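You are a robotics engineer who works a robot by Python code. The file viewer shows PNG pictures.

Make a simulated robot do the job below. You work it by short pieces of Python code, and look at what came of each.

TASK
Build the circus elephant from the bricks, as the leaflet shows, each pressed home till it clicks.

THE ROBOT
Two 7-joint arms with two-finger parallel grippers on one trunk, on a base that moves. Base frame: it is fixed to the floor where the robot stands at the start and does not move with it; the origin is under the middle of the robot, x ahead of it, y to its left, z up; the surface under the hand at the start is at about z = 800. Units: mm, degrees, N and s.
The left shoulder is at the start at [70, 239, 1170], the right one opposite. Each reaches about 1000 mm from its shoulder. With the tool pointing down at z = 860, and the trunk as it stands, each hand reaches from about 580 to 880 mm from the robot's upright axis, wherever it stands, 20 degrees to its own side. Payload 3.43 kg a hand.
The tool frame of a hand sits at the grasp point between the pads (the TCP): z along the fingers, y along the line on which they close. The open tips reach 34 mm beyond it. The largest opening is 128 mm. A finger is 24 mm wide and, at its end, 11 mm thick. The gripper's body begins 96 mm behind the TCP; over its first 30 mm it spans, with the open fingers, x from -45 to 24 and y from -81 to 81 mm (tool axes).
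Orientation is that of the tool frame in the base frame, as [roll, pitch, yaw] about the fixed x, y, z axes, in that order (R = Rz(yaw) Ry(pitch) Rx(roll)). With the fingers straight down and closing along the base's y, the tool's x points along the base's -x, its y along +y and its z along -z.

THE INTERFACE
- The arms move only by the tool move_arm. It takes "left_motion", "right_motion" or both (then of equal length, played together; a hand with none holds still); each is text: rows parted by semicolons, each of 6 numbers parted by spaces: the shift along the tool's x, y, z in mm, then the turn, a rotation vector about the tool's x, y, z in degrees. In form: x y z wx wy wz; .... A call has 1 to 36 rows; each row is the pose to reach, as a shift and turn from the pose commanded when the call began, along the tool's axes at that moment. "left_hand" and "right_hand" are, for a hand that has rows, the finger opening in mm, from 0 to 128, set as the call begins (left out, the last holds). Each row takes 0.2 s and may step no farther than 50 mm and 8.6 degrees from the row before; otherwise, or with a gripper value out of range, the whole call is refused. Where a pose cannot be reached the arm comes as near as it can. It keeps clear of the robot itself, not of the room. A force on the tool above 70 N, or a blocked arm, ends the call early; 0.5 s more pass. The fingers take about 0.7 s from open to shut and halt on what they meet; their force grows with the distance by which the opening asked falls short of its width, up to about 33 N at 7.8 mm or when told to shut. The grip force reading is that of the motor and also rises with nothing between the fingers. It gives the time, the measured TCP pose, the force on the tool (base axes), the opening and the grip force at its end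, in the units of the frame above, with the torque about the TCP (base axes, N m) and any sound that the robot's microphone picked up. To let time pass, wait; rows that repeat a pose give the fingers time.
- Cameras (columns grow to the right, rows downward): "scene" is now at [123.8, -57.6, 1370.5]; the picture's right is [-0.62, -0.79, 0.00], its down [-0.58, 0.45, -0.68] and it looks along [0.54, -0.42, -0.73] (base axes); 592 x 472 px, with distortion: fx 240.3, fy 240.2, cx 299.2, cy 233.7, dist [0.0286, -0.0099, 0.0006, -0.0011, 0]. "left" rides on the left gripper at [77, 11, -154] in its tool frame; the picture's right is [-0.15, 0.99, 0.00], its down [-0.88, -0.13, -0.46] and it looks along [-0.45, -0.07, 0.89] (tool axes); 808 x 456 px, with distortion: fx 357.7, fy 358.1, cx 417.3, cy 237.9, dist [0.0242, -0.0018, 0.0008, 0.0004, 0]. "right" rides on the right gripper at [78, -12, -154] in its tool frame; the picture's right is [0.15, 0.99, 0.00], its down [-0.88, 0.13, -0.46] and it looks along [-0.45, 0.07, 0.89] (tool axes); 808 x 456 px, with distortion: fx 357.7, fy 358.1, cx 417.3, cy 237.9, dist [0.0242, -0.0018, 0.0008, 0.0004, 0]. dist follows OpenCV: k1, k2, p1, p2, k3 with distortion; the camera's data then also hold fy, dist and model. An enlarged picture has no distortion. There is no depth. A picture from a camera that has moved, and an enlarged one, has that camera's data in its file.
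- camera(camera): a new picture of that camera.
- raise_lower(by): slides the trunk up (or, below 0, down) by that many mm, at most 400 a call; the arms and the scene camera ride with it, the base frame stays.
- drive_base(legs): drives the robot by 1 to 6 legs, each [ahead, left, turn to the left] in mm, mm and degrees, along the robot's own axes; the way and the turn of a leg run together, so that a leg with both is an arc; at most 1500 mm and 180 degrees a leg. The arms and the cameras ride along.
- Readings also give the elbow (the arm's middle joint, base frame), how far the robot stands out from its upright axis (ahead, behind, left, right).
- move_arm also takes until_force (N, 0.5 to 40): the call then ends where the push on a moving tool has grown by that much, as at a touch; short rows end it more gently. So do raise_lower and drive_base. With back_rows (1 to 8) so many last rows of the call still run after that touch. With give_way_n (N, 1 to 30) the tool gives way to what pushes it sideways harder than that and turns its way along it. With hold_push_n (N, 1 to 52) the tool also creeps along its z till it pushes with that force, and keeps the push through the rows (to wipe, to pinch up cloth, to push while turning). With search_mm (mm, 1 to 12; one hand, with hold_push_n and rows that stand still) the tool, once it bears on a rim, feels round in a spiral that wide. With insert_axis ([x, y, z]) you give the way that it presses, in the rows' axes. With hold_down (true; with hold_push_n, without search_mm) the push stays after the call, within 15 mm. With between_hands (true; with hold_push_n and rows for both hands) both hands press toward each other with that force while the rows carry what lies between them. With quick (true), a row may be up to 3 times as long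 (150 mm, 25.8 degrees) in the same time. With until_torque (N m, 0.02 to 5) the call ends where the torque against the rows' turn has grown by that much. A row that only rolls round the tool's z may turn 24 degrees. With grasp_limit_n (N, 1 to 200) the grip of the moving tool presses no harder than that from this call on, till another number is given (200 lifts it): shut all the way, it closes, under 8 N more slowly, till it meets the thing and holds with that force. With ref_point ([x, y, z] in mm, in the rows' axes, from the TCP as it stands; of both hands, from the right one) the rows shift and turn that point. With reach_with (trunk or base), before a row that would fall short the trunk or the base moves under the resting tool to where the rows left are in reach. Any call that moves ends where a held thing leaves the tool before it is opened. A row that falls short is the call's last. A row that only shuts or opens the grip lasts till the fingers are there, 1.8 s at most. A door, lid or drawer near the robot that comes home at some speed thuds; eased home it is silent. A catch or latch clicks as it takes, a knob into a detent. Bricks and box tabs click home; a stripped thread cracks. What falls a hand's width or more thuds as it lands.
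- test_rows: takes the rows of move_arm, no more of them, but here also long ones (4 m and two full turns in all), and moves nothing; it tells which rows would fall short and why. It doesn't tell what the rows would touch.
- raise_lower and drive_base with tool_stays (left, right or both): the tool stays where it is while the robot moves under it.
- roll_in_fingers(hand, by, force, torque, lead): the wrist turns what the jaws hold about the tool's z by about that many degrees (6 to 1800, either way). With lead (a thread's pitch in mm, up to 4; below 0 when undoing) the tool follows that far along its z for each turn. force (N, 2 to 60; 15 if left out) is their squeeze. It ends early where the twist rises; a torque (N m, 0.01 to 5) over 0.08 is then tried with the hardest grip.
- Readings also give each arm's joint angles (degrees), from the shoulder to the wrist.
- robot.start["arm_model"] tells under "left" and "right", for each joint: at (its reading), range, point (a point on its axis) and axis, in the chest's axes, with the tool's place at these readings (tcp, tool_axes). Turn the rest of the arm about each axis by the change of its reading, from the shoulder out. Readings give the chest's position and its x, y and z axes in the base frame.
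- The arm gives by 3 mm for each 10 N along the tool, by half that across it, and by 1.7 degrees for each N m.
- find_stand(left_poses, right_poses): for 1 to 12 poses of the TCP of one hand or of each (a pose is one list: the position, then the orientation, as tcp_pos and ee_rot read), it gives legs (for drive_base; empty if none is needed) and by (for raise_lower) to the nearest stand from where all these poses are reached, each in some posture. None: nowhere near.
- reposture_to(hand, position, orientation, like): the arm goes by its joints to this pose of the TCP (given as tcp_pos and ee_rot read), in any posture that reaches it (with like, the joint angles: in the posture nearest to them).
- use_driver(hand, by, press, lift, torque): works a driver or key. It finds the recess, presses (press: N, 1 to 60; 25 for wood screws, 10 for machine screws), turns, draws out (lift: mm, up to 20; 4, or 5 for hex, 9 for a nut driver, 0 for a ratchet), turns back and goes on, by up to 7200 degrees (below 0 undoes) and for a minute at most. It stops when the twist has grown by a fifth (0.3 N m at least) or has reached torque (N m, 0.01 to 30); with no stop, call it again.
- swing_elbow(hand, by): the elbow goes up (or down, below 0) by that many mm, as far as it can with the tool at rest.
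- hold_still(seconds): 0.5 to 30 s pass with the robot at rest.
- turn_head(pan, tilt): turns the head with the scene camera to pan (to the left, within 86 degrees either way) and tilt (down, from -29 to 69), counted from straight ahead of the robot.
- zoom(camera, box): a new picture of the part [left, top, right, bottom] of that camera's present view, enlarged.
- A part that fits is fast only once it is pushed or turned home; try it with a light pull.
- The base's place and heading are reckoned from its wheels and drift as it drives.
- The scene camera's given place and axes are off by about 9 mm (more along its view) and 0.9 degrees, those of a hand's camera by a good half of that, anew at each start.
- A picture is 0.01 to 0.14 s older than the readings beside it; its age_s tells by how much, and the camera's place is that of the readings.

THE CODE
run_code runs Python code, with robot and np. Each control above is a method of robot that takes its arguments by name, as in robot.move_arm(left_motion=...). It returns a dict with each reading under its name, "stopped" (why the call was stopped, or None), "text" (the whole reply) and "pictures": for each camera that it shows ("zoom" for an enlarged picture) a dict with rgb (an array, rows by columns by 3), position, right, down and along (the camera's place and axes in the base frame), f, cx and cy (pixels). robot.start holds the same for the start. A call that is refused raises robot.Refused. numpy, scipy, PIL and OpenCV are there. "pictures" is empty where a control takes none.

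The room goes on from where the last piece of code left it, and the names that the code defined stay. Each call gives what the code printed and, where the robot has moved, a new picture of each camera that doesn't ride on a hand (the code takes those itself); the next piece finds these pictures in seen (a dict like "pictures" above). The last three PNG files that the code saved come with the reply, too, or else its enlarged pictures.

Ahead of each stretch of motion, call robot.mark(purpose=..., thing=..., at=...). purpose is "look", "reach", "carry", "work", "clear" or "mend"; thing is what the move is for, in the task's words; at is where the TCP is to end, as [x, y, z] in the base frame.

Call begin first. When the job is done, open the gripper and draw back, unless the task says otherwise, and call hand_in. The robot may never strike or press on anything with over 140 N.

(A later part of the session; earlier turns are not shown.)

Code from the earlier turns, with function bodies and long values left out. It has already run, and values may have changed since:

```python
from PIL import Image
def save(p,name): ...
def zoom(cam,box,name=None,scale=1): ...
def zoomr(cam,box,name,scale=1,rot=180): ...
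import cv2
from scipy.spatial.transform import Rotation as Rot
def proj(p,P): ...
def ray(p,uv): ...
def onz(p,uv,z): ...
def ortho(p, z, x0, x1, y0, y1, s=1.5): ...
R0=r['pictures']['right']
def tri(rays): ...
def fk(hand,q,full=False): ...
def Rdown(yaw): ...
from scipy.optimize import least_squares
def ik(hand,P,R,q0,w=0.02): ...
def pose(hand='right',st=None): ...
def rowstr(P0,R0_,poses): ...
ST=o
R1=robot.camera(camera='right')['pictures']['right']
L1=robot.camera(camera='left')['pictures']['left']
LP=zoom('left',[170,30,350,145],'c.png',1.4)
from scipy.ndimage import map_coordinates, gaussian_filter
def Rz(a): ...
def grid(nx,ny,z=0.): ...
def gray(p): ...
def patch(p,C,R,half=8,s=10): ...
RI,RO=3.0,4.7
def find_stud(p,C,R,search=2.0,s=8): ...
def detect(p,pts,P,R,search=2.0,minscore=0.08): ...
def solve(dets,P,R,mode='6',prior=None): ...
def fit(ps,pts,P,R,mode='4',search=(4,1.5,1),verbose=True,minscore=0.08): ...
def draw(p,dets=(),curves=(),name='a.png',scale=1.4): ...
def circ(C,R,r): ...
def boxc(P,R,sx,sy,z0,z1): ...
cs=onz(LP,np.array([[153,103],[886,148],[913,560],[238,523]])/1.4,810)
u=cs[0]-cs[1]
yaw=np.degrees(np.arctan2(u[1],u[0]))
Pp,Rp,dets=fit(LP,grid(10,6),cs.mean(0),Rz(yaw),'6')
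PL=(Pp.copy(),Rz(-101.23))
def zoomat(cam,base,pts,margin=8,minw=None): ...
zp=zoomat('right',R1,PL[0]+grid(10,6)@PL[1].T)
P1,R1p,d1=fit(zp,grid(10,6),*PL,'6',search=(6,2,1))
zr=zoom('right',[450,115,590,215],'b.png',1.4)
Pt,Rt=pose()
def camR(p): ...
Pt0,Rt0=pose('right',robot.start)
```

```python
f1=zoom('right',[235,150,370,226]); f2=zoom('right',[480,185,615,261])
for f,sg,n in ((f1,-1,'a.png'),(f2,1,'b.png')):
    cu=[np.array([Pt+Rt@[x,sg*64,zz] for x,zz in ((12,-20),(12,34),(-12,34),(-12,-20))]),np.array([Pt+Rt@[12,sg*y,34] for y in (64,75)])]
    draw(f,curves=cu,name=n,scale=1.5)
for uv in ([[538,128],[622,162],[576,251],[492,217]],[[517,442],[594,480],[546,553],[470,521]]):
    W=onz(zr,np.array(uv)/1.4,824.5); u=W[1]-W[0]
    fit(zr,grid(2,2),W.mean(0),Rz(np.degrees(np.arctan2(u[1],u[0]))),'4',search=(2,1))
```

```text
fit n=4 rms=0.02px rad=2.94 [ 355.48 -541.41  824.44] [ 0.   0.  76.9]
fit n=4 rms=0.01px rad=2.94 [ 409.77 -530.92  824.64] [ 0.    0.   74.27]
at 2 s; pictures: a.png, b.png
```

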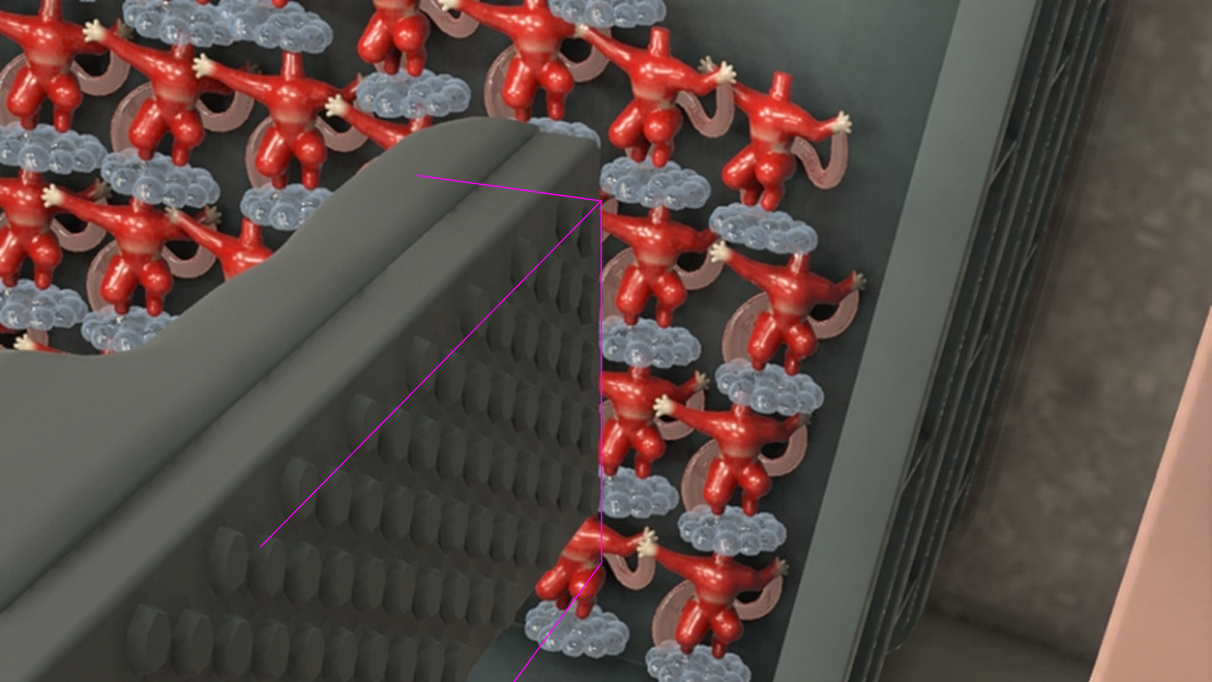

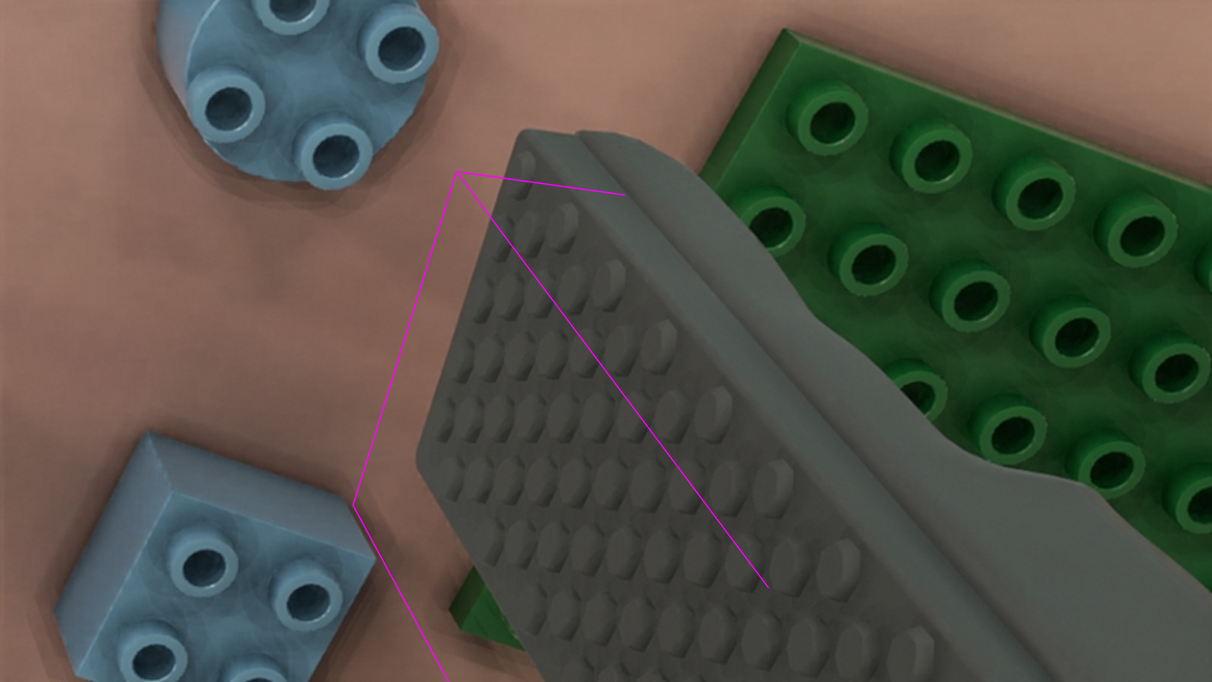

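```python
from scipy.spatial.transform import Slerp
def path(P0,R0_,wps,step=42,astep=7.5,blend=25,nmin=2,ease=True,n=None):
    """wps: list of (P,R). polyline with rounded corners, resampled with ease in/out"""
    Ps=[np.array(P0,float)]+[np.array(w[0],float) for w in wps]
    Rs=[R0_]+[w[1] for w in wps]
    # dense samples in (pos, unwrapped rotvec) space
    rv=[np.zeros(3)]
    for R in Rs[1:]:
        w=np.degrees(Rot.from_matrix(R0_.T@R).as_rotvec()); nn=np.linalg.norm(w)
        if nn>1e-6:
            alt=w/nn*(nn-360)
            if np.linalg.norm(alt-rv[-1])<np.linalg.norm(w-rv[-1]): w=alt
        rv.append(w)
    X=np.c_[np.array(Ps),np.array(rv)]
    D=[X[0]]
    for i in range(1,len(X)-1):
        l0=np.linalg.norm(X[i,:3]-X[i-1,:3]);l1=np.linalg.norm(X[i+1,:3]-X[i,:3])
        a=X[i]+(X[i-1]-X[i])*min(0.5,blend/max(l0,1e-6)); b_=X[i]+(X[i+1]-X[i])*min(0.5,blend/max(l1,1e-6))
        for t in np.linspace(0,1,12): D.append((1-t)**2*a+2*t*(1-t)*X[i]+t*t*b_)
    D.append(X[-1]); D=np.array(D)
    dd=np.diff(D,axis=0); cost=np.maximum(np.linalg.norm(dd[:,:3],axis=1)/step,np.linalg.norm(dd[:,3:],axis=1)/astep)+1e-9
    s=np.r_[0,np.cumsum(cost)]
    N=n or max(nmin,int(np.ceil(s[-1]+(1.5 if ease else 0))))
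    wts=np.ones(N)
    if ease and N>=3: wts[0]=0.6; wts[-1]=0.35; wts[-2]=0.75
    si=np.cumsum(wts)/wts.sum()*s[-1]
    Y=np.stack([np.interp(si,s,D[:,k]) for k in range(6)],1)
    return [(y[:3],R0_@Rot.from_rotvec(np.radians(y[3:])).as_matrix()) for y in Y]
def brief(o,hand='right'):
    print('t',o['time_s'],'pos',o[hand+'_tcp_pos'],'rot',o[hand+'_ee_rot'],'F',o[hand+'_wrist_force'],'T',o[hand+'_wrist_torque'],'open',o[hand+'_opening'],'grip',o[hand+'_grip_force'],'q',np.round(o[hand+'_joint angles']).astype(int).tolist(),'stopped',o['stopped'])
    known=('time_s','left_','right_','trunk travel','robot x','stands out','chest ','head pan')
    for ln in o['text'].split('\n'):
        if not ln.startswith(known): print('  >>',ln)
PLl,RLl=pose('left')
Rpark=Rot.from_euler('x',-25,degrees=True).as_matrix()@Rdown(180)
Ppark=np.array([490,110,1070.])
cam=dict(L1); Mt=RLl.T@camR(L1); cam['position']=Ppark+Rpark@(RLl.T@(L1['position']-PLl)); cam['right'],cam['down'],cam['along']=(Rpark@Mt).T
print(Rpark[:,2],proj(cam,[[465,-392,810],[465,-392,900],[465,-470,810],[465,-310,810]]))
tgt=np.array([409.8,-530.9,824.6+34+45])
pr=path(*pose(),[(tgt,Rdown(164.3))],n=11)
plf=path(PLl,RLl,[(Ppark,Rpark)],n=11)
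t=robot.test_rows(right_motion=rowstr(*pose(),pr),left_motion=rowstr(PLl,RLl,plf)); print(t['text'])
```

```text
[ 1.49975978e-32 -4.22618262e-01 -9.06307787e-01] [[202.28362841 126.1418394 ]
 [145.15811905 140.22817966]
 [172.61552886 128.75925606]
 [237.24592277 123.01872388]]
every row is in reach
at 2 s; pictures: scene
```

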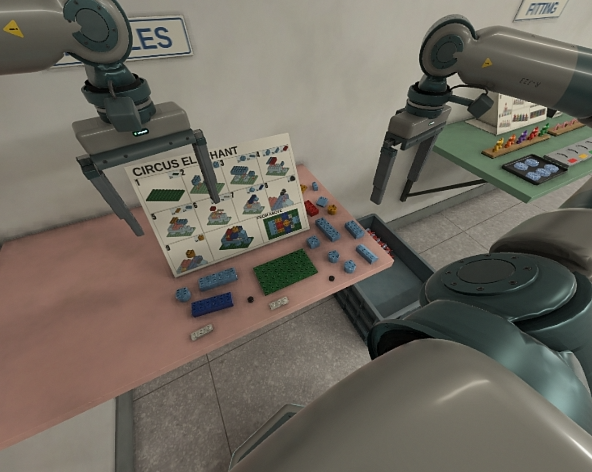

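```python
VIEWS=[dict(st=ST,dets=d1,p=zp)]
ZT=801.0
def coarse(ps,pts,P,yaw,rng=10,yr=12):
    # brute force start for a stud array on known height
    p=ps; best=None
    R=np.eye(3); s=3; half=int(np.abs(pts[:,:2]).max()*1.1+rng+12)
    im=patch(p,np.array(P,float),R,half,s); im=np.log(np.nan_to_num(im,nan=np.nanmean(im))+8)
    n=int(5*s); t=np.arange(-n,n+1)/s; X,Y=np.meshgrid(t,t); r=np.hypot(X,Y)
    k=np.exp(-((r-3.8)/0.5)**2); k/=k.sum(); k2=np.exp(-((r-2.2)/0.5)**2); k2/=k2.sum()
    resp=np.clip(cv2.filter2D(im,-1,k-k2),-0.2,0.6); c=im.shape[0]//2; m=int(rng*s)
    for a in np.arange(yaw-yr,yaw+yr+.1,1.0):
        q=(pts@Rz(a).T)[:,:2]*s; acc=0
        for x,y in np.round(q).astype(int): acc=acc+resp[c+y-m:c+y+m+1,c+x-m:c+x+m+1]
        iy,ix=np.unravel_index(acc.argmax(),acc.shape)
        if best is None or acc.max()>best[0]: best=(acc.max(),np.array(P,float)+[(ix-m)/s,(iy-m)/s,0],a)
    return best[1],best[2],best[0]/len(pts)
def measure(cam,base,pts,P,yaw,rng=10,yr=12,mode='4',name=None,fix=None):
    P=np.array(P,float)
    ext=np.vstack([P+pts@Rz(yaw).T+d for d in ([16,16,0],[-16,16,0],[16,-16,0],[-16,-16,-22])])
    z=zoomat(cam,base,ext,2)
    if fix: z=fix(z)
    Pc,a,sc=coarse(z,pts,P,yaw,rng,yr)
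    P_,R_,d=fit(z,pts,Pc,Rz(a),mode,search=(2,1))
    if name: draw(z,d,name=name)
    return P_,R_,d,z
def yawof(R): return np.degrees(np.arctan2(R[1,0],R[0,0]))
parts={}
spec={'rndL':('left',grid(2,2),[571,-140,826],-12),'b26L':('left',grid(6,2),[558,-233,826],-104),'dark':('left',grid(6,2),[497,-190,826],-110),
'white1':('left',grid(3,1),[449,-137,813],-97),'white2':('right',grid(3,1),[395,-320,812],-101),
'b22':('right',grid(2,2),[492,-520,824.5],-8),'b26R':('right',grid(6,2),[505,-595,824.5],-7),'slope4':('right',grid(4,1),[360,-613,824.5],-2),
'b24':('right',grid(4,2),[455,-660,824.5],-12),'ornd':('right',grid(2,2),[568,-672,824.5],-12)}
for k,(cam_,g_,P_,y_) in spec.items():
    print(k,end=' ')
    r_=measure(cam_,L1 if cam_=='left' else R1,g_,P_,y_,yr=25)
    parts[k]=(r_[0],yawof(r_[1]))
parts['rndA']=(np.array([409.8,-530.9,824.6]),74.27); parts['rndB']=(np.array([355.5,-541.4,824.5]),76.9)
zs=zoom('scene',[270,165,370,245])
Image.fromarray(ortho(zs,824.5,520,820,-800,-520,3.2)).save('a.png')
```

```text
rndL fit n=4 rms=0.05px rad=2.96 [ 566.22 -136.29  827.22] [  0.     0.   -20.19]
b26L fit n=12 rms=0.09px rad=2.97 [ 554.65 -226.95  826.69] [   0.      0.   -104.84]
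dark fit n=12 rms=0.08px rad=2.95 [ 494.91 -184.35  825.82] [   0.      0.   -109.91]
white1 fit n=3 rms=0.01px rad=2.96 [ 449.25 -135.52  813.08] [  0.     0.   -97.95]
white2 fit n=3 rms=0.01px rad=2.92 [ 392.3  -322.24  812.11] [   0.      0.   -102.09]
b22 fit n=4 rms=0.04px rad=2.93 [ 490.62 -520.78  824.97] [  0.     0.   -11.61]
b26R fit n=12 rms=0.04px rad=2.93 [ 504.17 -594.01  824.93] [ 0.    0.   -6.74]
slope4 fit n=4 rms=0.02px rad=2.95 [ 358.81 -611.82  824.6 ] [ 0.    0.   -3.58]
b24 fit n=8 rms=0.03px rad=2.94 [ 448.89 -661.98  824.74] [  0.     0.   -11.36]
ornd fit n=4 rms=0.03px rad=2.93 [ 563.07 -671.35  825.17] [  0.     0.   -14.87]
at 2 s; pictures: a.png
```

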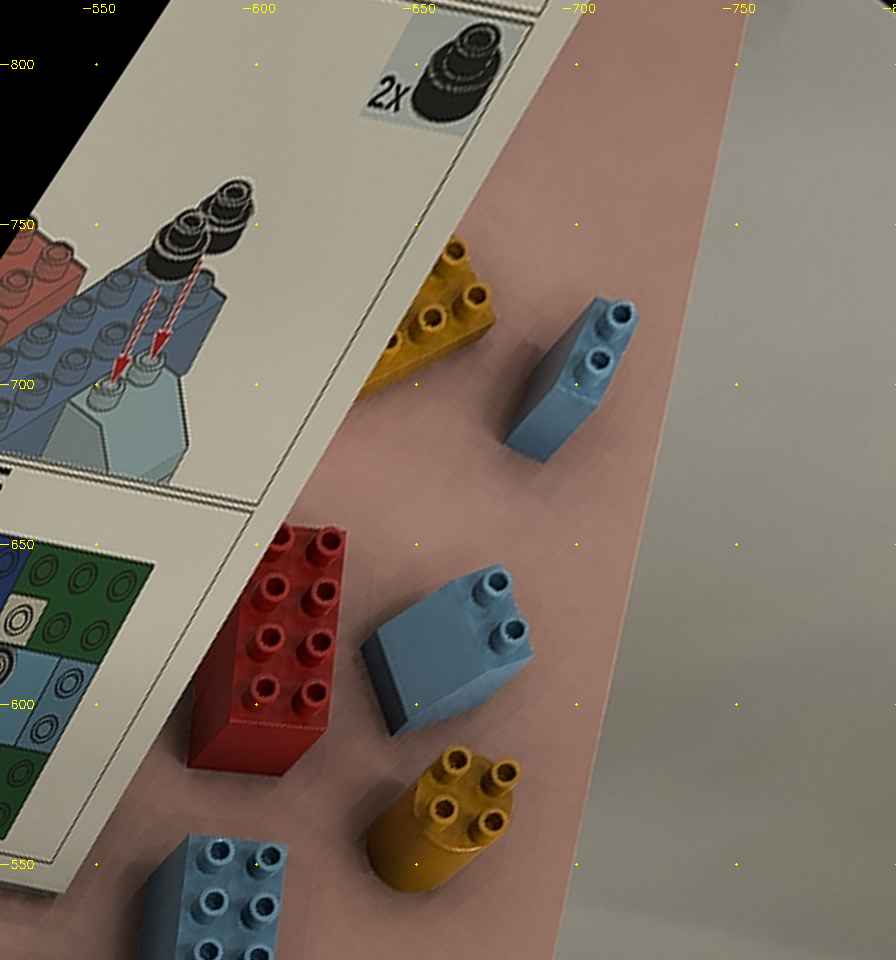

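```python
robot.mark(purpose='reach',thing='round blue brick (first leg)',at=[410,-531,845])
o=robot.move_arm(right_motion=rowstr(*pose(),pr),left_motion=rowstr(PLl,RLl,plf),right_hand=48); ST=o; brief(o); brief(o,'left')
print(o['pictures'].keys())
RB=robot.camera(camera='right')['pictures']['right']; save(RB,'a.png')
LB=robot.camera(camera='left')['pictures']['left']; save(LB,'b.png')
Pt,Rt=pose(); print(Rt.T@(RB['position']-Pt), Rt.T@camR(RB))
```

```text
t 3.9 pos [388.5, -591.1, 980.1] rot [179.8, -0.4, 171.7] F [0.8, -0.7, 0.1] T [0.01, 0.0, 0.0] open 47.8 grip 0.0 q [42, 89, -32, 134, -84, 97, -127] stopped stopped in row 8 (left hand): the arm was blocked (forearm on something outside); the commanded pose is now the measured one
  >> left joints allow a turn about the tool's z of: [80.0, -310.0]
  >> right joints allow a turn about the tool's z of: [300.0, -40.0]
  >> the left forearm leant on something, up to 55 N
  >> stops so far: 1
  >> stopped in row 8 (left hand): the arm was blocked (forearm on something outside); the commanded pose is now the measured one
t 3.9 pos [512.6, -56.7, 1088.6] rot [-167.2, 0.2, 179.6] F [0.5, 0.8, -0.5] T [-0.01, 0.0, 0.02] open 128.0 grip 0.0 q [110, 35, -90, 118, -69, 79, -98] stopped stopped in row 8 (left hand): the arm was blocked (forearm on something outside); the commanded pose is now the measured one
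  >> left joints allow a turn about the tool's z of: [80.0, -310.0]
  >> right joints allow a turn about the tool's z of: [300.0, -40.0]
  >> the left forearm leant on something, up to 55 N
  >> stops so far: 1
  >> stopped in row 8 (left hand): the arm was blocked (forearm on something outside); the commanded pose is now the measured one
dict_keys([])
[  78.50024805   -9.04256925 -153.28820241] [[ 1.47644567e-01 -8.80309507e-01 -4.50915378e-01]
 [ 9.89053055e-01  1.31689359e-01  6.66181352e-02]
 [ 6.83121278e-04 -4.55799884e-01  8.90011688e-01]]
at 4 s; pictures: scene, a.png, b.png
```

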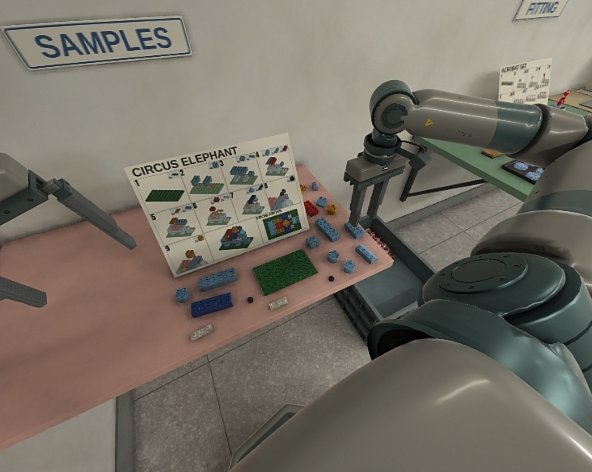

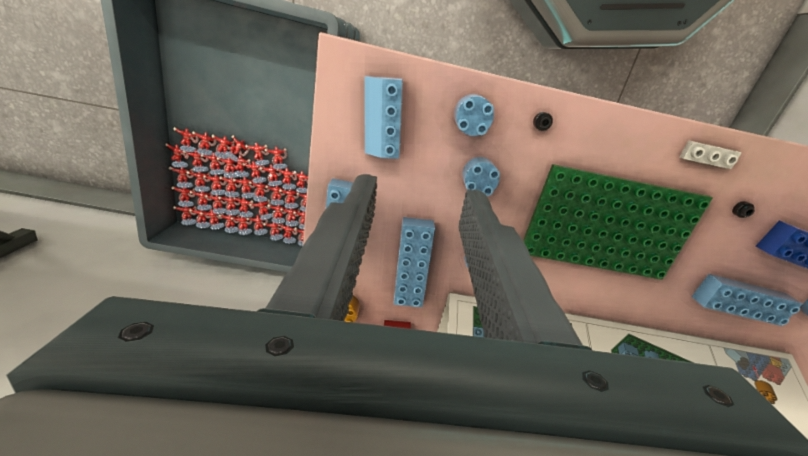

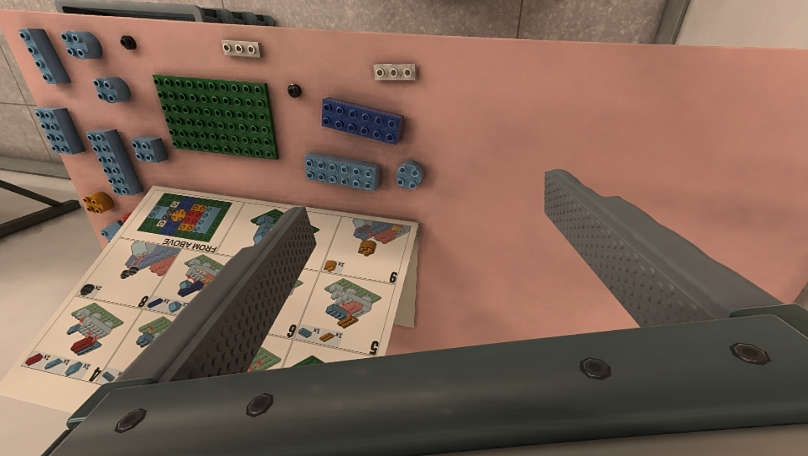

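```python
print(o['text'])
robot.mark(purpose='mend',thing='left arm, see what it touched',at=ST['right_tcp_pos'])
o2=robot.turn_head(pan=50,tilt=25); ST=o2; print(o2['text'])
```

```text
time_s: 3.9
left_tcp_pos: [512.6, -56.7, 1088.6]
left_ee_rot: [-167.2, 0.2, 179.6]
left_wrist_force: [0.5, 0.8, -0.5]
left_wrist_torque: [-0.01, 0.0, 0.02]
left_opening: 128.0
left_grip_force: 0.0
left_joint angles: [110.0, 35.2, -90.5, 117.8, -69.1, 79.2, -97.7]
left_elbow: [434.9, 328.3, 1295.2]
right_tcp_pos: [388.5, -591.1, 980.1]
right_ee_rot: [179.8, -0.4, 171.7]
right_wrist_force: [0.8, -0.7, 0.1]
right_wrist_torque: [0.01, 0.0, 0.0]
right_opening: 47.8
right_grip_force: 0.0
right_joint angles: [41.6, 89.2, -32.1, 133.5, -83.7, 97.3, -127.4]
right_elbow: [122.0, -795.7, 1171.2]
left joints allow a turn about the tool's z of: [80.0, -310.0]
right joints allow a turn about the tool's z of: [300.0, -40.0]
the left forearm leant on something, up to 55 N
trunk travel left (down, up): [-651.0, 289.0]
robot x, y, heading: [19.4, -131.2, -0.1]
stands out: [538.0, 299.0, 523.0, 746.0]
chest position: [23.0, -133.3, 1170.3]
chest axes: [[1.0, -0.0007, -0.0029], [0.0007, 1.0, 0.0031], [0.0029, -0.0031, 1.0]]
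head pan, tilt: [-38.0, 46.8]
stops so far: 1
stopped in row 8 (left hand): the arm was blocked (forearm on something outside); the commanded pose is now the measured one
time_s: 5.9
left_tcp_pos: [512.6, -56.6, 1088.6]
left_ee_rot: [-167.2, 0.1, 179.6]
left_wrist_force: [0.4, -0.5, -0.2]
left_wrist_torque: [0.0, -0.03, 0.02]
left_opening: 128.0
left_grip_force: 0.1
left_joint angles: [110.0, 35.2, -90.5, 117.8, -69.0, 79.2, -97.7]
left_elbow: [434.9, 328.3, 1295.2]
right_tcp_pos: [389.0, -590.3, 979.3]
right_ee_rot: [179.9, -0.4, 171.7]
right_wrist_force: [0.2, 0.4, -0.1]
right_wrist_torque: [0.04, 0.0, 0.01]
right_opening: 47.8
right_grip_force: 0.1
right_joint angles: [41.7, 89.2, -32.0, 133.4, -83.6, 97.5, -127.5]
right_elbow: [122.0, -795.7, 1171.2]
the left forearm leant on something, up to 13 N
trunk travel left (down, up): [-651.0, 289.0]
robot x, y, heading: [19.4, -131.1, -0.1]
stands out: [538.0, 299.0, 523.0, 746.0]
chest position: [23.1, -133.5, 1170.2]
chest axes: [[1.0, -0.0006, -0.003], [0.0006, 1.0, 0.0033], [0.003, -0.0033, 1.0]]
head pan, tilt: [50.1, 24.9]
stops so far: 1
at 6 s; pictures: scene
```

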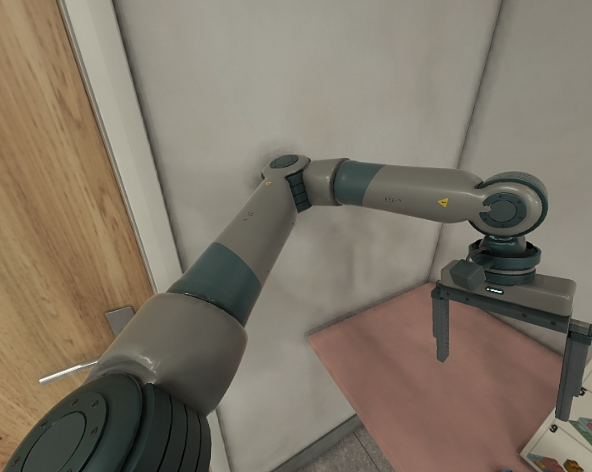

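```python
def chest(st=None):
    st=st or ST
    return np.array(st['chest position']),np.array(st['chest axes']).T
def armsim(hand,poses,st=None):
    st=st or ST
    C,CR=chest(st); q=np.array(st[hand+'_joint angles'],float); out=[]
    for P,R in poses:
        q,e=ik(hand,CR.T@(P-C),CR.T@R,q); _,_,pts_,_=fk(hand,q,True)
        out.append((q.copy(),e,[C+CR@x for x in pts_]))
    return out
nw=np.array([np.sin(np.radians(11.3)),np.cos(np.radians(11.3)),0]); E0=np.array(ST['left_elbow'])
PLl,RLl=pose('left')
Rpark=Rz(-28)@Rot.from_euler('x',-15,degrees=True).as_matrix()@Rdown(180)
Ppark=np.array([720,10,1120.])
plf=path(PLl,RLl,[(PLl+[70,-15,10],RLl),(Ppark,Rpark)],blend=60)
for (P,R),(q,e,pp) in zip(plf,armsim('left',plf)):
    S,E,W=pp[1],pp[3],pp[5]; ax=(W-S)/np.linalg.norm(W-S); Cc=S+ax*((E-S)@ax); rad=np.linalg.norm(E-Cc)
    worst=Cc@nw+rad*np.linalg.norm(nw-ax*(ax@nw))
    print(np.round(P),np.round(q),round(e,1),np.round(E),'elbow off wall',round((E0-E)@nw),'worst',round(E0@nw-worst))
cam=dict(L1); cam['position']=Ppark+Rpark@np.array([77,11,-154.]); cam['right'],cam['down'],cam['along']=(Rpark@Mt).T
print(proj(cam,[[465,-392,810],[465,-392,900],[465,-470,810],[465,-310,810]]))
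print(robot.test_rows(left_motion=rowstr(PLl,RLl,plf))['text'])
```

```text
[ 536.  -62. 1092.] [ 109.   33.  -91.  112.  -69.   80. -101.] 0.0 [ 445.  315. 1295.] elbow off wall 11 worst 10
[ 575.  -65. 1098.] [ 108.   31.  -91.  104.  -69.   82. -108.] 0.0 [ 454.  301. 1292.] elbow off wall 23 worst 22
[ 613.  -52. 1103.] [ 107.   30.  -90.   96.  -68.   85. -120.] 0.0 [ 460.  296. 1284.] elbow off wall 27 worst 27
[ 648.  -33. 1109.] [ 106.   29.  -89.   87.  -67.   89. -134.] 0.0 [ 464.  290. 1277.] elbow off wall 32 worst 32
[ 682.  -12. 1114.] [ 105.   28.  -88.   77.  -66.   94. -148.] 0.0 [ 471.  278. 1272.] elbow off wall 42 worst 42
[ 708.    3. 1118.] [ 104.   26.  -88.   69.  -67.   97. -159.] 0.0 [ 478.  264. 1271.] elbow off wall 55 worst 54
[ 720.   10. 1120.] [ 104.   24.  -88.   64.  -67.   99. -164.] 0.0 [ 481.  256. 1270.] elbow off wall 62 worst 62
[[170.83749841 123.96725089]
 [113.36200538 137.66669095]
 [148.99606797 151.00142993]
 [196.96694922  91.41688425]]
every row is in reach
at 6 s; pictures: scene
```

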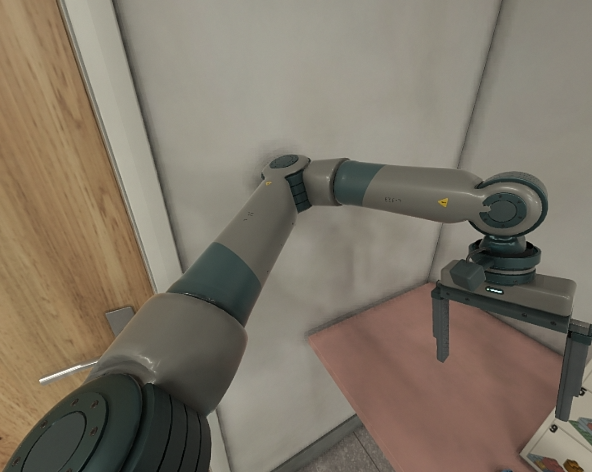

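```python
Rpark=Rz(-23)@Rot.from_euler('x',-15,degrees=True).as_matrix()@Rdown(180)
Ppark=np.array([725,15,1125.])
plf=path(PLl,RLl,[(PLl+[70,-20,10],RLl),(Ppark,Rpark)],blend=60)
robot.mark(purpose='mend',thing='left arm, off the wall',at=Ppark.tolist())
o=robot.move_arm(left_motion=rowstr(PLl,RLl,plf)); ST=o; brief(o,'left'); print(o['left_elbow'],o['stands out'])
o=robot.turn_head(pan=-38,tilt=50); ST=o; brief(o)
LB=robot.camera(camera='left')['pictures']['left']; save(LB,'b.png')
```

```text
t 9.0 pos [725.9, 15.0, 1128.1] rot [-164.9, 0.2, 157.4] F [0.0, -0.1, 0.6] T [0.0, 0.02, 0.01] open 128.0 grip 0.0 q [105, 26, -88, 65, -67, 98, -159] stopped None
  >> left joints allow a turn about the tool's z of: [10.0, -350.0]
  >> the left forearm leant on something, up to 12 N
  >> stops so far: 1
[476.0, 266.4, 1277.3] [787.0, 299.0, 468.0, 743.0]
t 11.0 pos [388.6, -590.4, 979.7] rot [179.9, -0.4, 171.8] F [0.1, 0.5, -0.7] T [0.01, 0.0, -0.01] open 47.8 grip 0.1 q [41, 90, -32, 133, -84, 97, -128] stopped None
  >> stops so far: 1
at 11 s; pictures: scene, b.png
```

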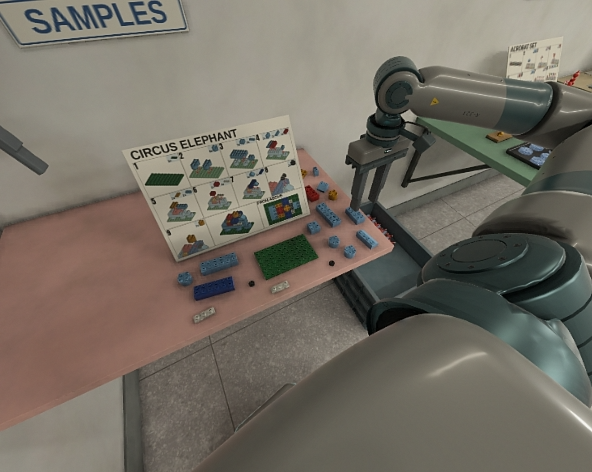

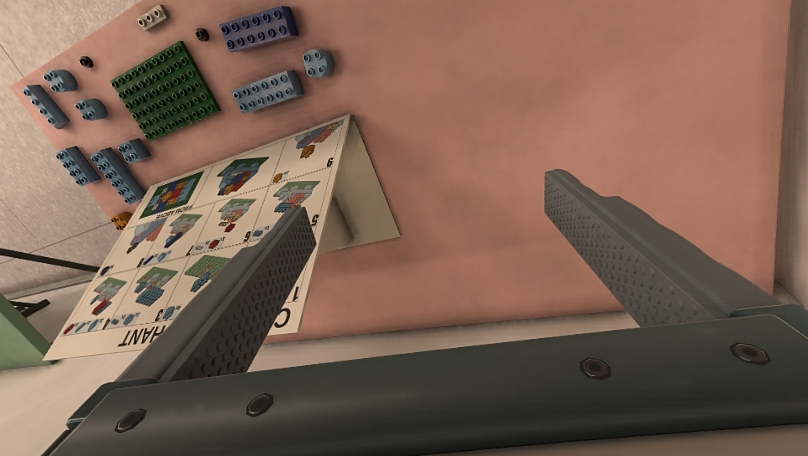

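```python
zoom('left',[230,200,430,340],'a.png',1.3)
RB=robot.camera(camera='right')['pictures']['right']
zp=zoomat('right',RB,PL[0]+grid(10,6)@PL[1].T)
P2,R2,d2=fit(zp,grid(10,6),P1,R1p,'6',search=(5,2,1))
VIEWS.append(dict(st=ST,dets=d2,p=zp))
Pt,Rt=pose(); print(Rt.T@(RB['position']-Pt), Rt.T@camR(RB))
r_=measure('right',RB,grid(2,2),*parts['rndB'])
f1=zoom('right',[350,160,485,236],'b.png',1.5)
f2=zoom('right',[400,170,535,246],'c.png',1.5)
```

```text
fit n=59 rms=0.07px rad=2.91 [ 463.77 -392.78  811.86] [ 6.0000e-02  7.0000e-02 -1.0146e+02]
[  77.26241735   -9.59292412 -155.98139207] [[ 1.46507133e-01 -8.80406856e-01 -4.51094138e-01]
 [ 9.89222097e-01  1.30242290e-01  6.69990744e-02]
 [-3.50729338e-04 -4.56030847e-01  8.89990771e-01]]
fit n=4 rms=0.03px rad=2.94 [ 355.81 -540.16  824.7 ] [ 0.   0.  76.9]
at 11 s; pictures: a.png, b.png, c.png
```

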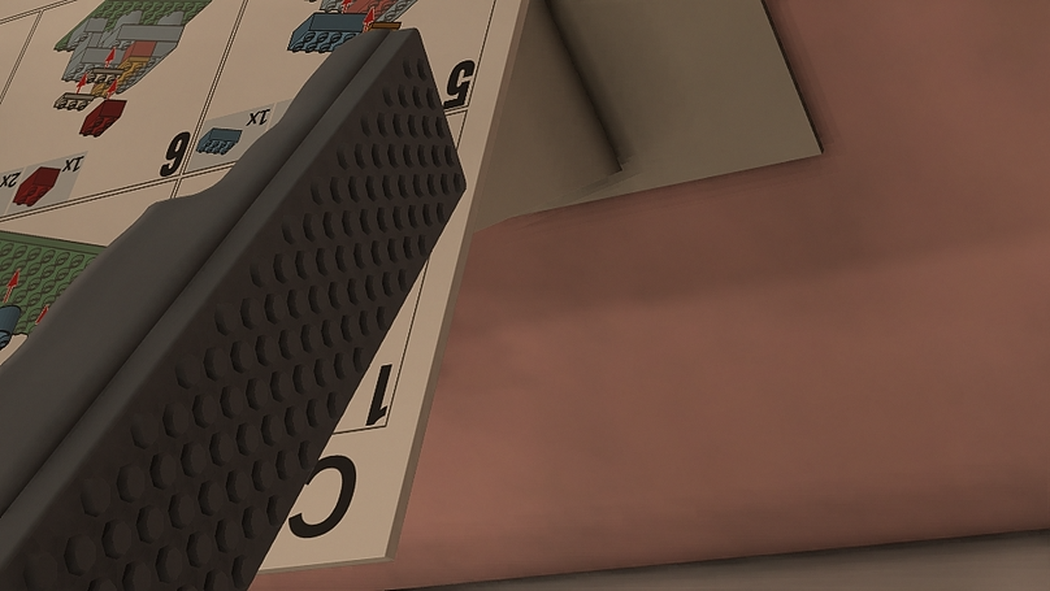

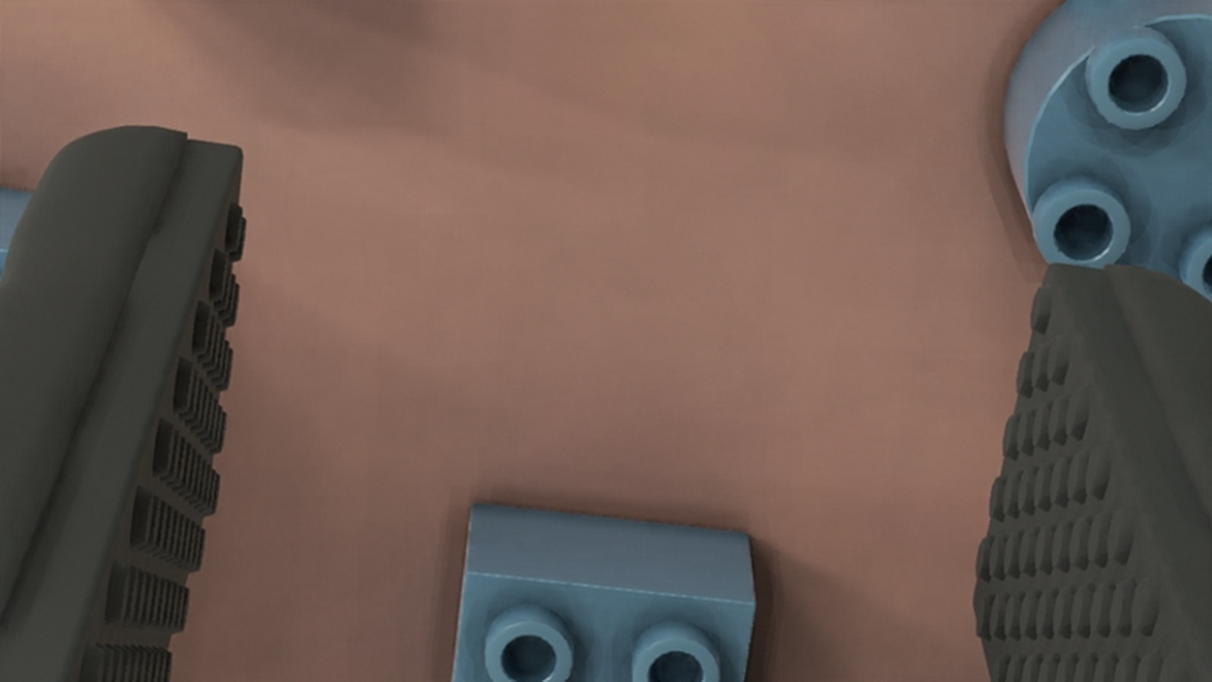

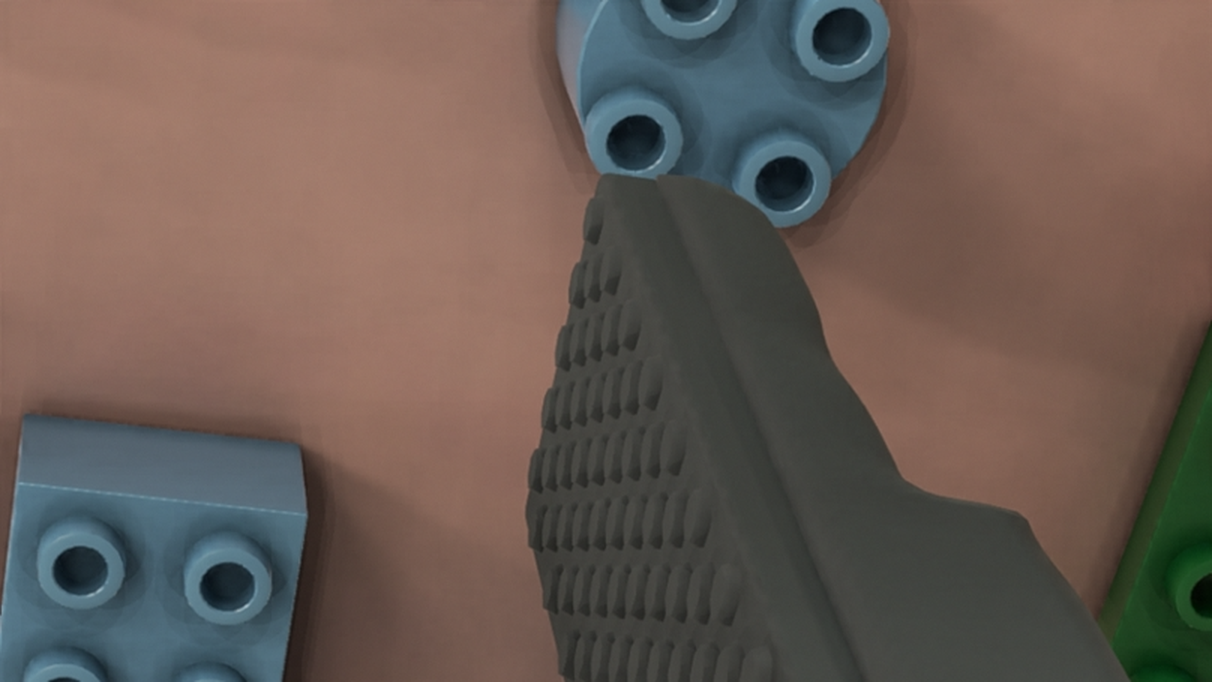

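```python
def zb(box): return robot.zoom(camera='right',box=box)['pictures']['zoom']
def cray(p,uv,sc=1.5):
    uv=(np.array(uv,float)+.5)/sc-.5
    return np.array([(uv[0]-p['cx'])/p['f'],(uv[1]-p['cy'])/p['f'],1.0])
zA,zB,zC=zb([235,150,370,226]),zb([480,185,615,261]),zb([350,160,485,236])
Mr=np.array([[0.1465,-0.8804,-0.4511],[0.9892,0.1302,0.0665],[0.0003,-0.4560,0.8900]]); U,_,Vt=np.linalg.svd(Mr); Mr=U@Vt
obs=[(cray(zA,[536,124]),-1,128,'n'),(cray(zB,[577,132]),1,128,'n'),(cray(zC,[187,133]),-1,47.8,'n'),(cray(zC,[1107,266]),1,47.8,'n'),
     (cray(zA,[600,139]),-1,128,'c'),(cray(zB,[519,128]),1,128,'c'),(cray(zC,[244,147]),-1,47.8,'c'),(cray(zC,[1047,262]),1,47.8,'c'),
     (cray(zB,[414,463]),1,128,'b')]
def res(x):
    cpos=x[:3]; M=Rot.from_rotvec([x[6],0,x[7]]).as_matrix()@Mr; out=[]
    for r_,sg,op,kind in obs:
        Q={'n':[12,sg*(op/2+x[3]),34+0.3],'c':[12,sg*(op/2+x[4]),34],'b':[12-x[5],sg*(op/2+x[4]),34]}[kind]
        v=M.T@(np.array(Q)-cpos); out+=list((v[:2]/v[2]-r_[:2])*2146)
    return np.r_[out,x[6]*200,x[7]*200]
s=least_squares(res,[77,-10,-155,5,1,24,0,0]); print(np.round(s.x[:6],2),np.degrees(s.x[6:]),np.round(s.fun,1))
```

```text
[  72.91  -12.13 -152.91    4.38    0.67   23.53] [-0.07137696 -0.11450813] [ 0.8  1.6  0.1  0.9 -1.5  1.2 -0.6  0.9 -0.5 -1.4  1.2 -0.8  1.2 -1.2
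  0.3 -1.  -1.  -0.3 -0.2 -0.4]
at 11 s; pictures: 271_zoom.png, 272_zoom.png, 273_zoom.png
```

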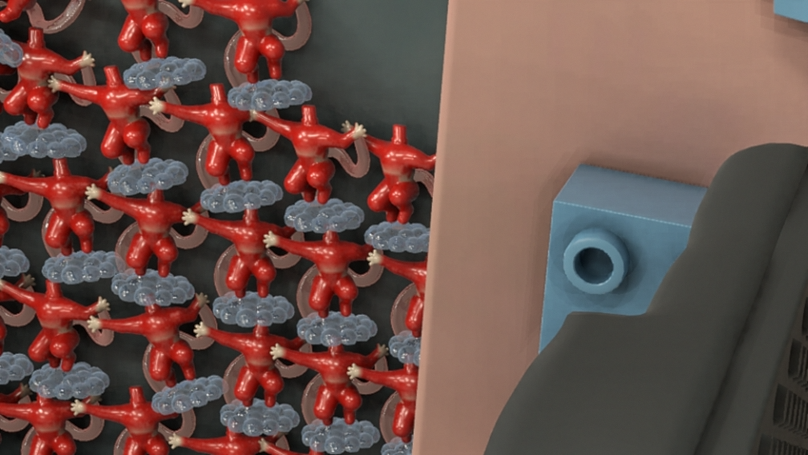

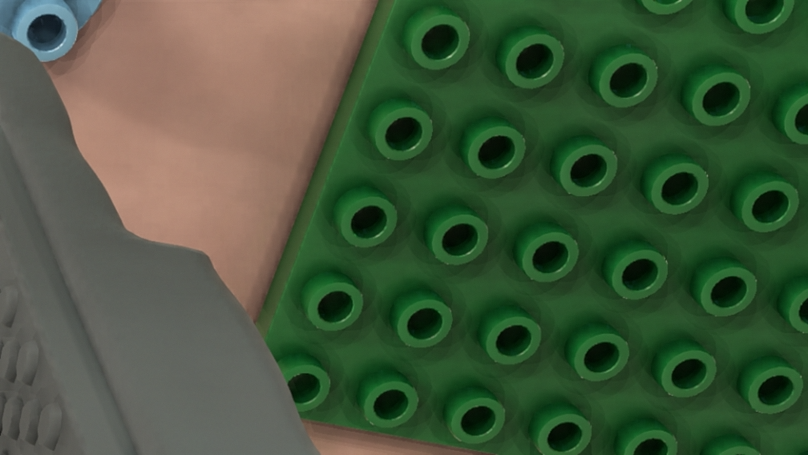

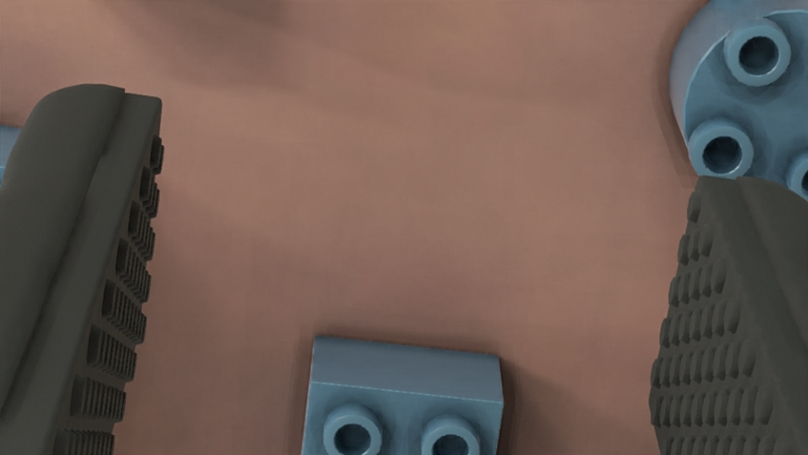

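```python
CAL=dict(t=np.array([72.9,-12.1,-152.9]),M=Mr.copy())
T0=np.array([77.4,-9.7,-155.2])
def orth(R): U,_,Vt=np.linalg.svd(R); return U@Vt
def toolof(p):
    raw=p.get('raw',p); R=orth(camR(raw))@Mr.T
    return raw['position']-R@T0,R
def fixp(p):
    raw=p.get('raw',p); P,R=toolof(raw); q=dict(raw); q['raw']=raw
    q['position']=P+R@CAL['t']; q['right'],q['down'],q['along']=(R@CAL['M']).T
    if 'g' in p: q['g']=p['g']
    return q
def look():
    global RB,TP,TR
    RB=fixp(robot.camera(camera='right')['pictures']['right']); TP,TR=toolof(RB); return RB
def rzoom(pts,margin=4,minw=None): return fixp(zoomat('right',RB,pts,margin,minw))
def rmeasure(pts,P,yaw,**k): return measure('right',RB,pts,P,yaw,fix=fixp,**k)
def eul(R): return np.round(Rot.from_matrix(R).as_euler('xyz',degrees=True),2)
def go(wps,hand=None,test=True,show=True,**k):
    global ST
    pk={a:k.pop(a) for a in ('step','astep','blend','nmin','ease','n') if a in k}
    extra=k.pop('extra',0)
    ps=path(TP,TR,wps,**pk); ps+=[ps[-1]]*extra
    rows=rowstr(TP,TR,ps)
    if test:
        t=robot.test_rows(right_motion=rows)['text']
        if 'every row is in reach' not in t: raise RuntimeError(t)
    if hand is not None: k['right_hand']=hand
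    o=robot.move_arm(right_motion=rows,**k); ST=o
    if show: brief(o)
    look()
    if show: print('   cam-tool',np.round(TP,2),eul(TR),'err',np.round(TP-wps[-1][0],2),np.round(np.degrees(Rot.from_matrix(TR@wps[-1][1].T).as_rotvec()),2))
    return o
def grip(w,n=1,**k):
    global ST
    o=robot.move_arm(right_motion='; '.join(['0 0 0 0 0 0']*n),right_hand=w,**k); ST=o; brief(o); look(); return o
look(); print(TP,eul(TR))
zp=rzoom(PL[0]+grid(10,6)@PL[1].T); Pq,Rq,dq=fit(zp,grid(10,6),P2+[4,-3,-2],R2,'6',search=(3,1)); PL=(Pq,Rq)
r_=rmeasure(grid(2,2),parts['rndA'][0]+[4,-1,-2],74.3,name='a.png')
ZT=PL[0][2]-10.9; print(ZT)
```

```text
[ 388.76318216 -590.22218579  980.48324379] [179.87  -0.4  171.81]
fit n=57 rms=0.04px rad=2.91 [ 467.86 -395.83  809.58] [ 6.0000e-02  6.0000e-02 -1.0147e+02]
fit n=4 rms=0.03px rad=2.94 [ 414.23 -532.66  822.48] [ 0.    0.   74.34]
798.6808460238694
at 11 s; pictures: a.png
```

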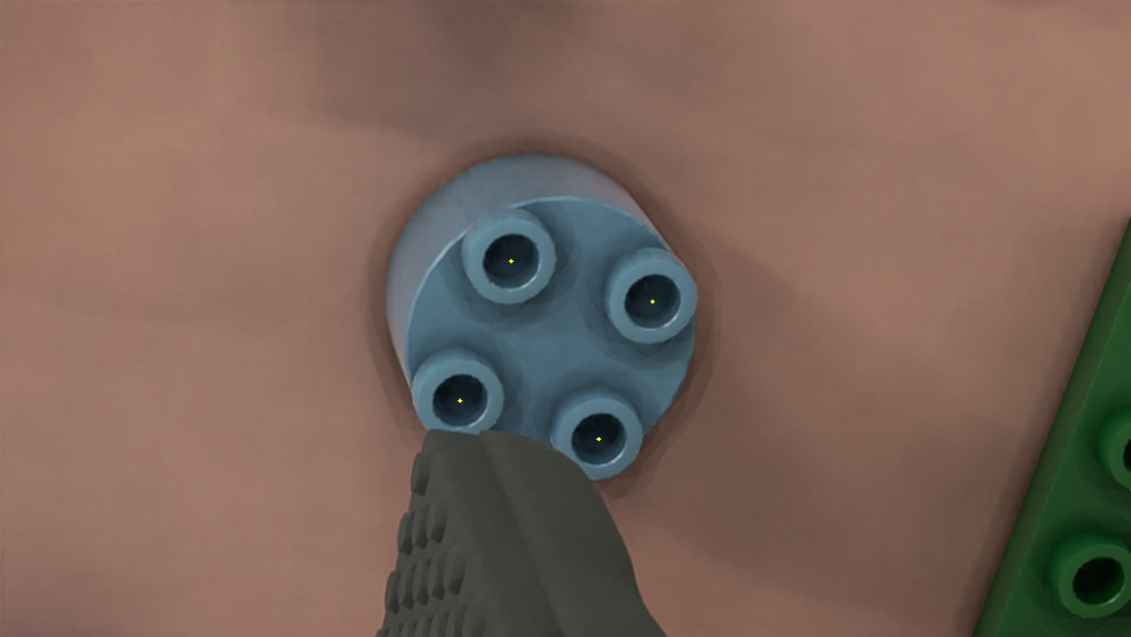

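```python
B=r_[0]; G=np.array([B[0],B[1],ZT+8+34]); RG=Rdown(164.34)
robot.mark(purpose='reach',thing='round blue brick (first leg)',at=G.tolist())
go([(G+[0,0,45],RG),(G,RG)],step=35)
save(RB,'b.png')
r_=rmeasure(grid(2,2),B,74.3,name='a.png',rng=4,yr=3)
print('in tool',np.round(TR.T@(r_[0]-TP),2))
```

```text
t 12.8 pos [413.7, -530.3, 851.6] rot [178.7, 0.7, 164.6] F [-1.5, 4.4, 27.9] T [0.79, -0.1, 0.04] open 48.3 grip 1.9 q [32, 76, -40, 134, -104, 91, -113] stopped None
  >> right joints allow a turn about the tool's z of: [290.0, -60.0]
  >> stops so far: 1
   cam-tool [ 415.14 -531.52  851.34] [178.65   0.64 164.69] err [ 0.91  1.15 10.66] [ 1.13 -0.97  0.36]
few studs 1
in tool [ 0.66 -1.62 28.82]
at 13 s; pictures: scene, b.png, a.png
```

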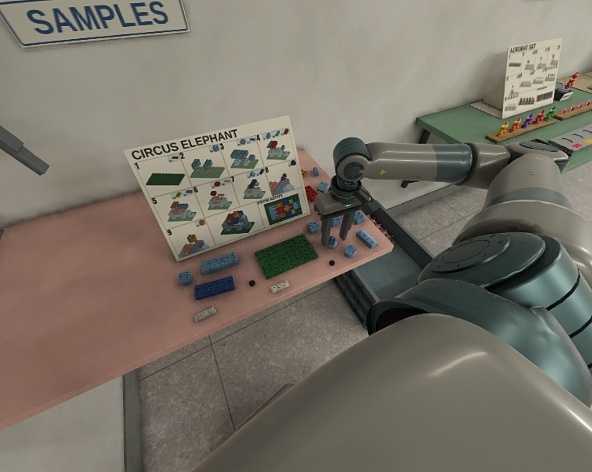

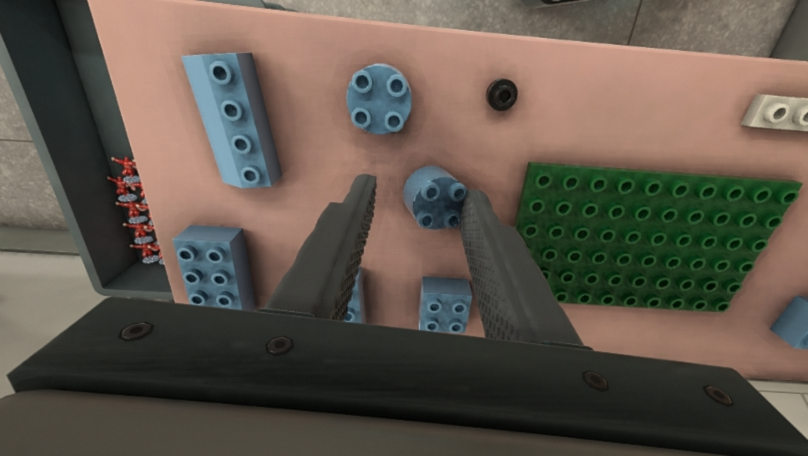

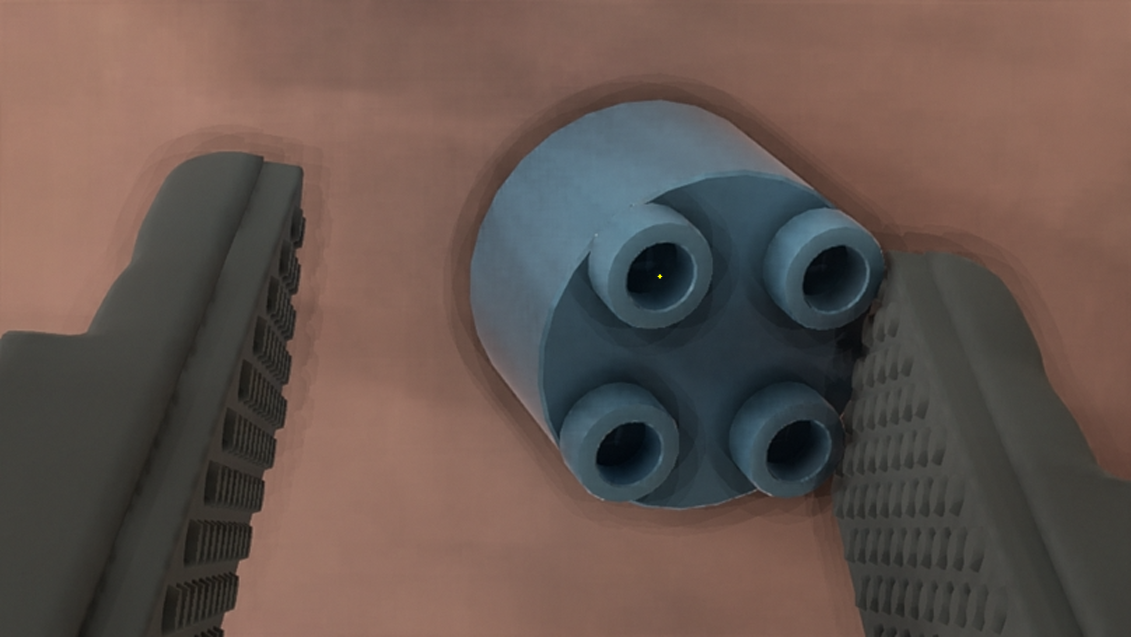

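```python
robot.mark(purpose='mend',thing='round blue brick (first leg)',at=[414,-533,868])
o=robot.move_arm(right_motion='; '.join('0 0 %g 0 0 0'%-v for v in (4,8,11,14,17,21,27))); ST=o; brief(o); look()
print(np.round(TP,2),eul(TR)); save(RB,'b.png')
r_=rmeasure(grid(2,2),B,74.3,name='a.png',rng=12,yr=20)
print('in tool',np.round(TR.T@(r_[0]-TP),2))
```

```text
t 15.6 pos [414.0, -532.9, 868.1] rot [-179.9, 0.2, 164.5] F [0.4, 0.6, -0.7] T [0.0, 0.0, 0.0] open 47.8 grip 0.1 q [34, 76, -39, 135, -102, 95, -112] stopped None
  >> right joints allow a turn about the tool's z of: [290.0, -60.0]
  >> stops so far: 1
[ 412.76 -531.86  867.63] [1.7997e+02 1.6000e-01 1.6466e+02]
fit n=4 rms=0.04px rad=2.93 [ 413.84 -522.85  822.2 ] [ 0.    0.   74.52]
in tool [ 1.47  8.95 45.43]
at 16 s; pictures: scene, b.png, a.png
```

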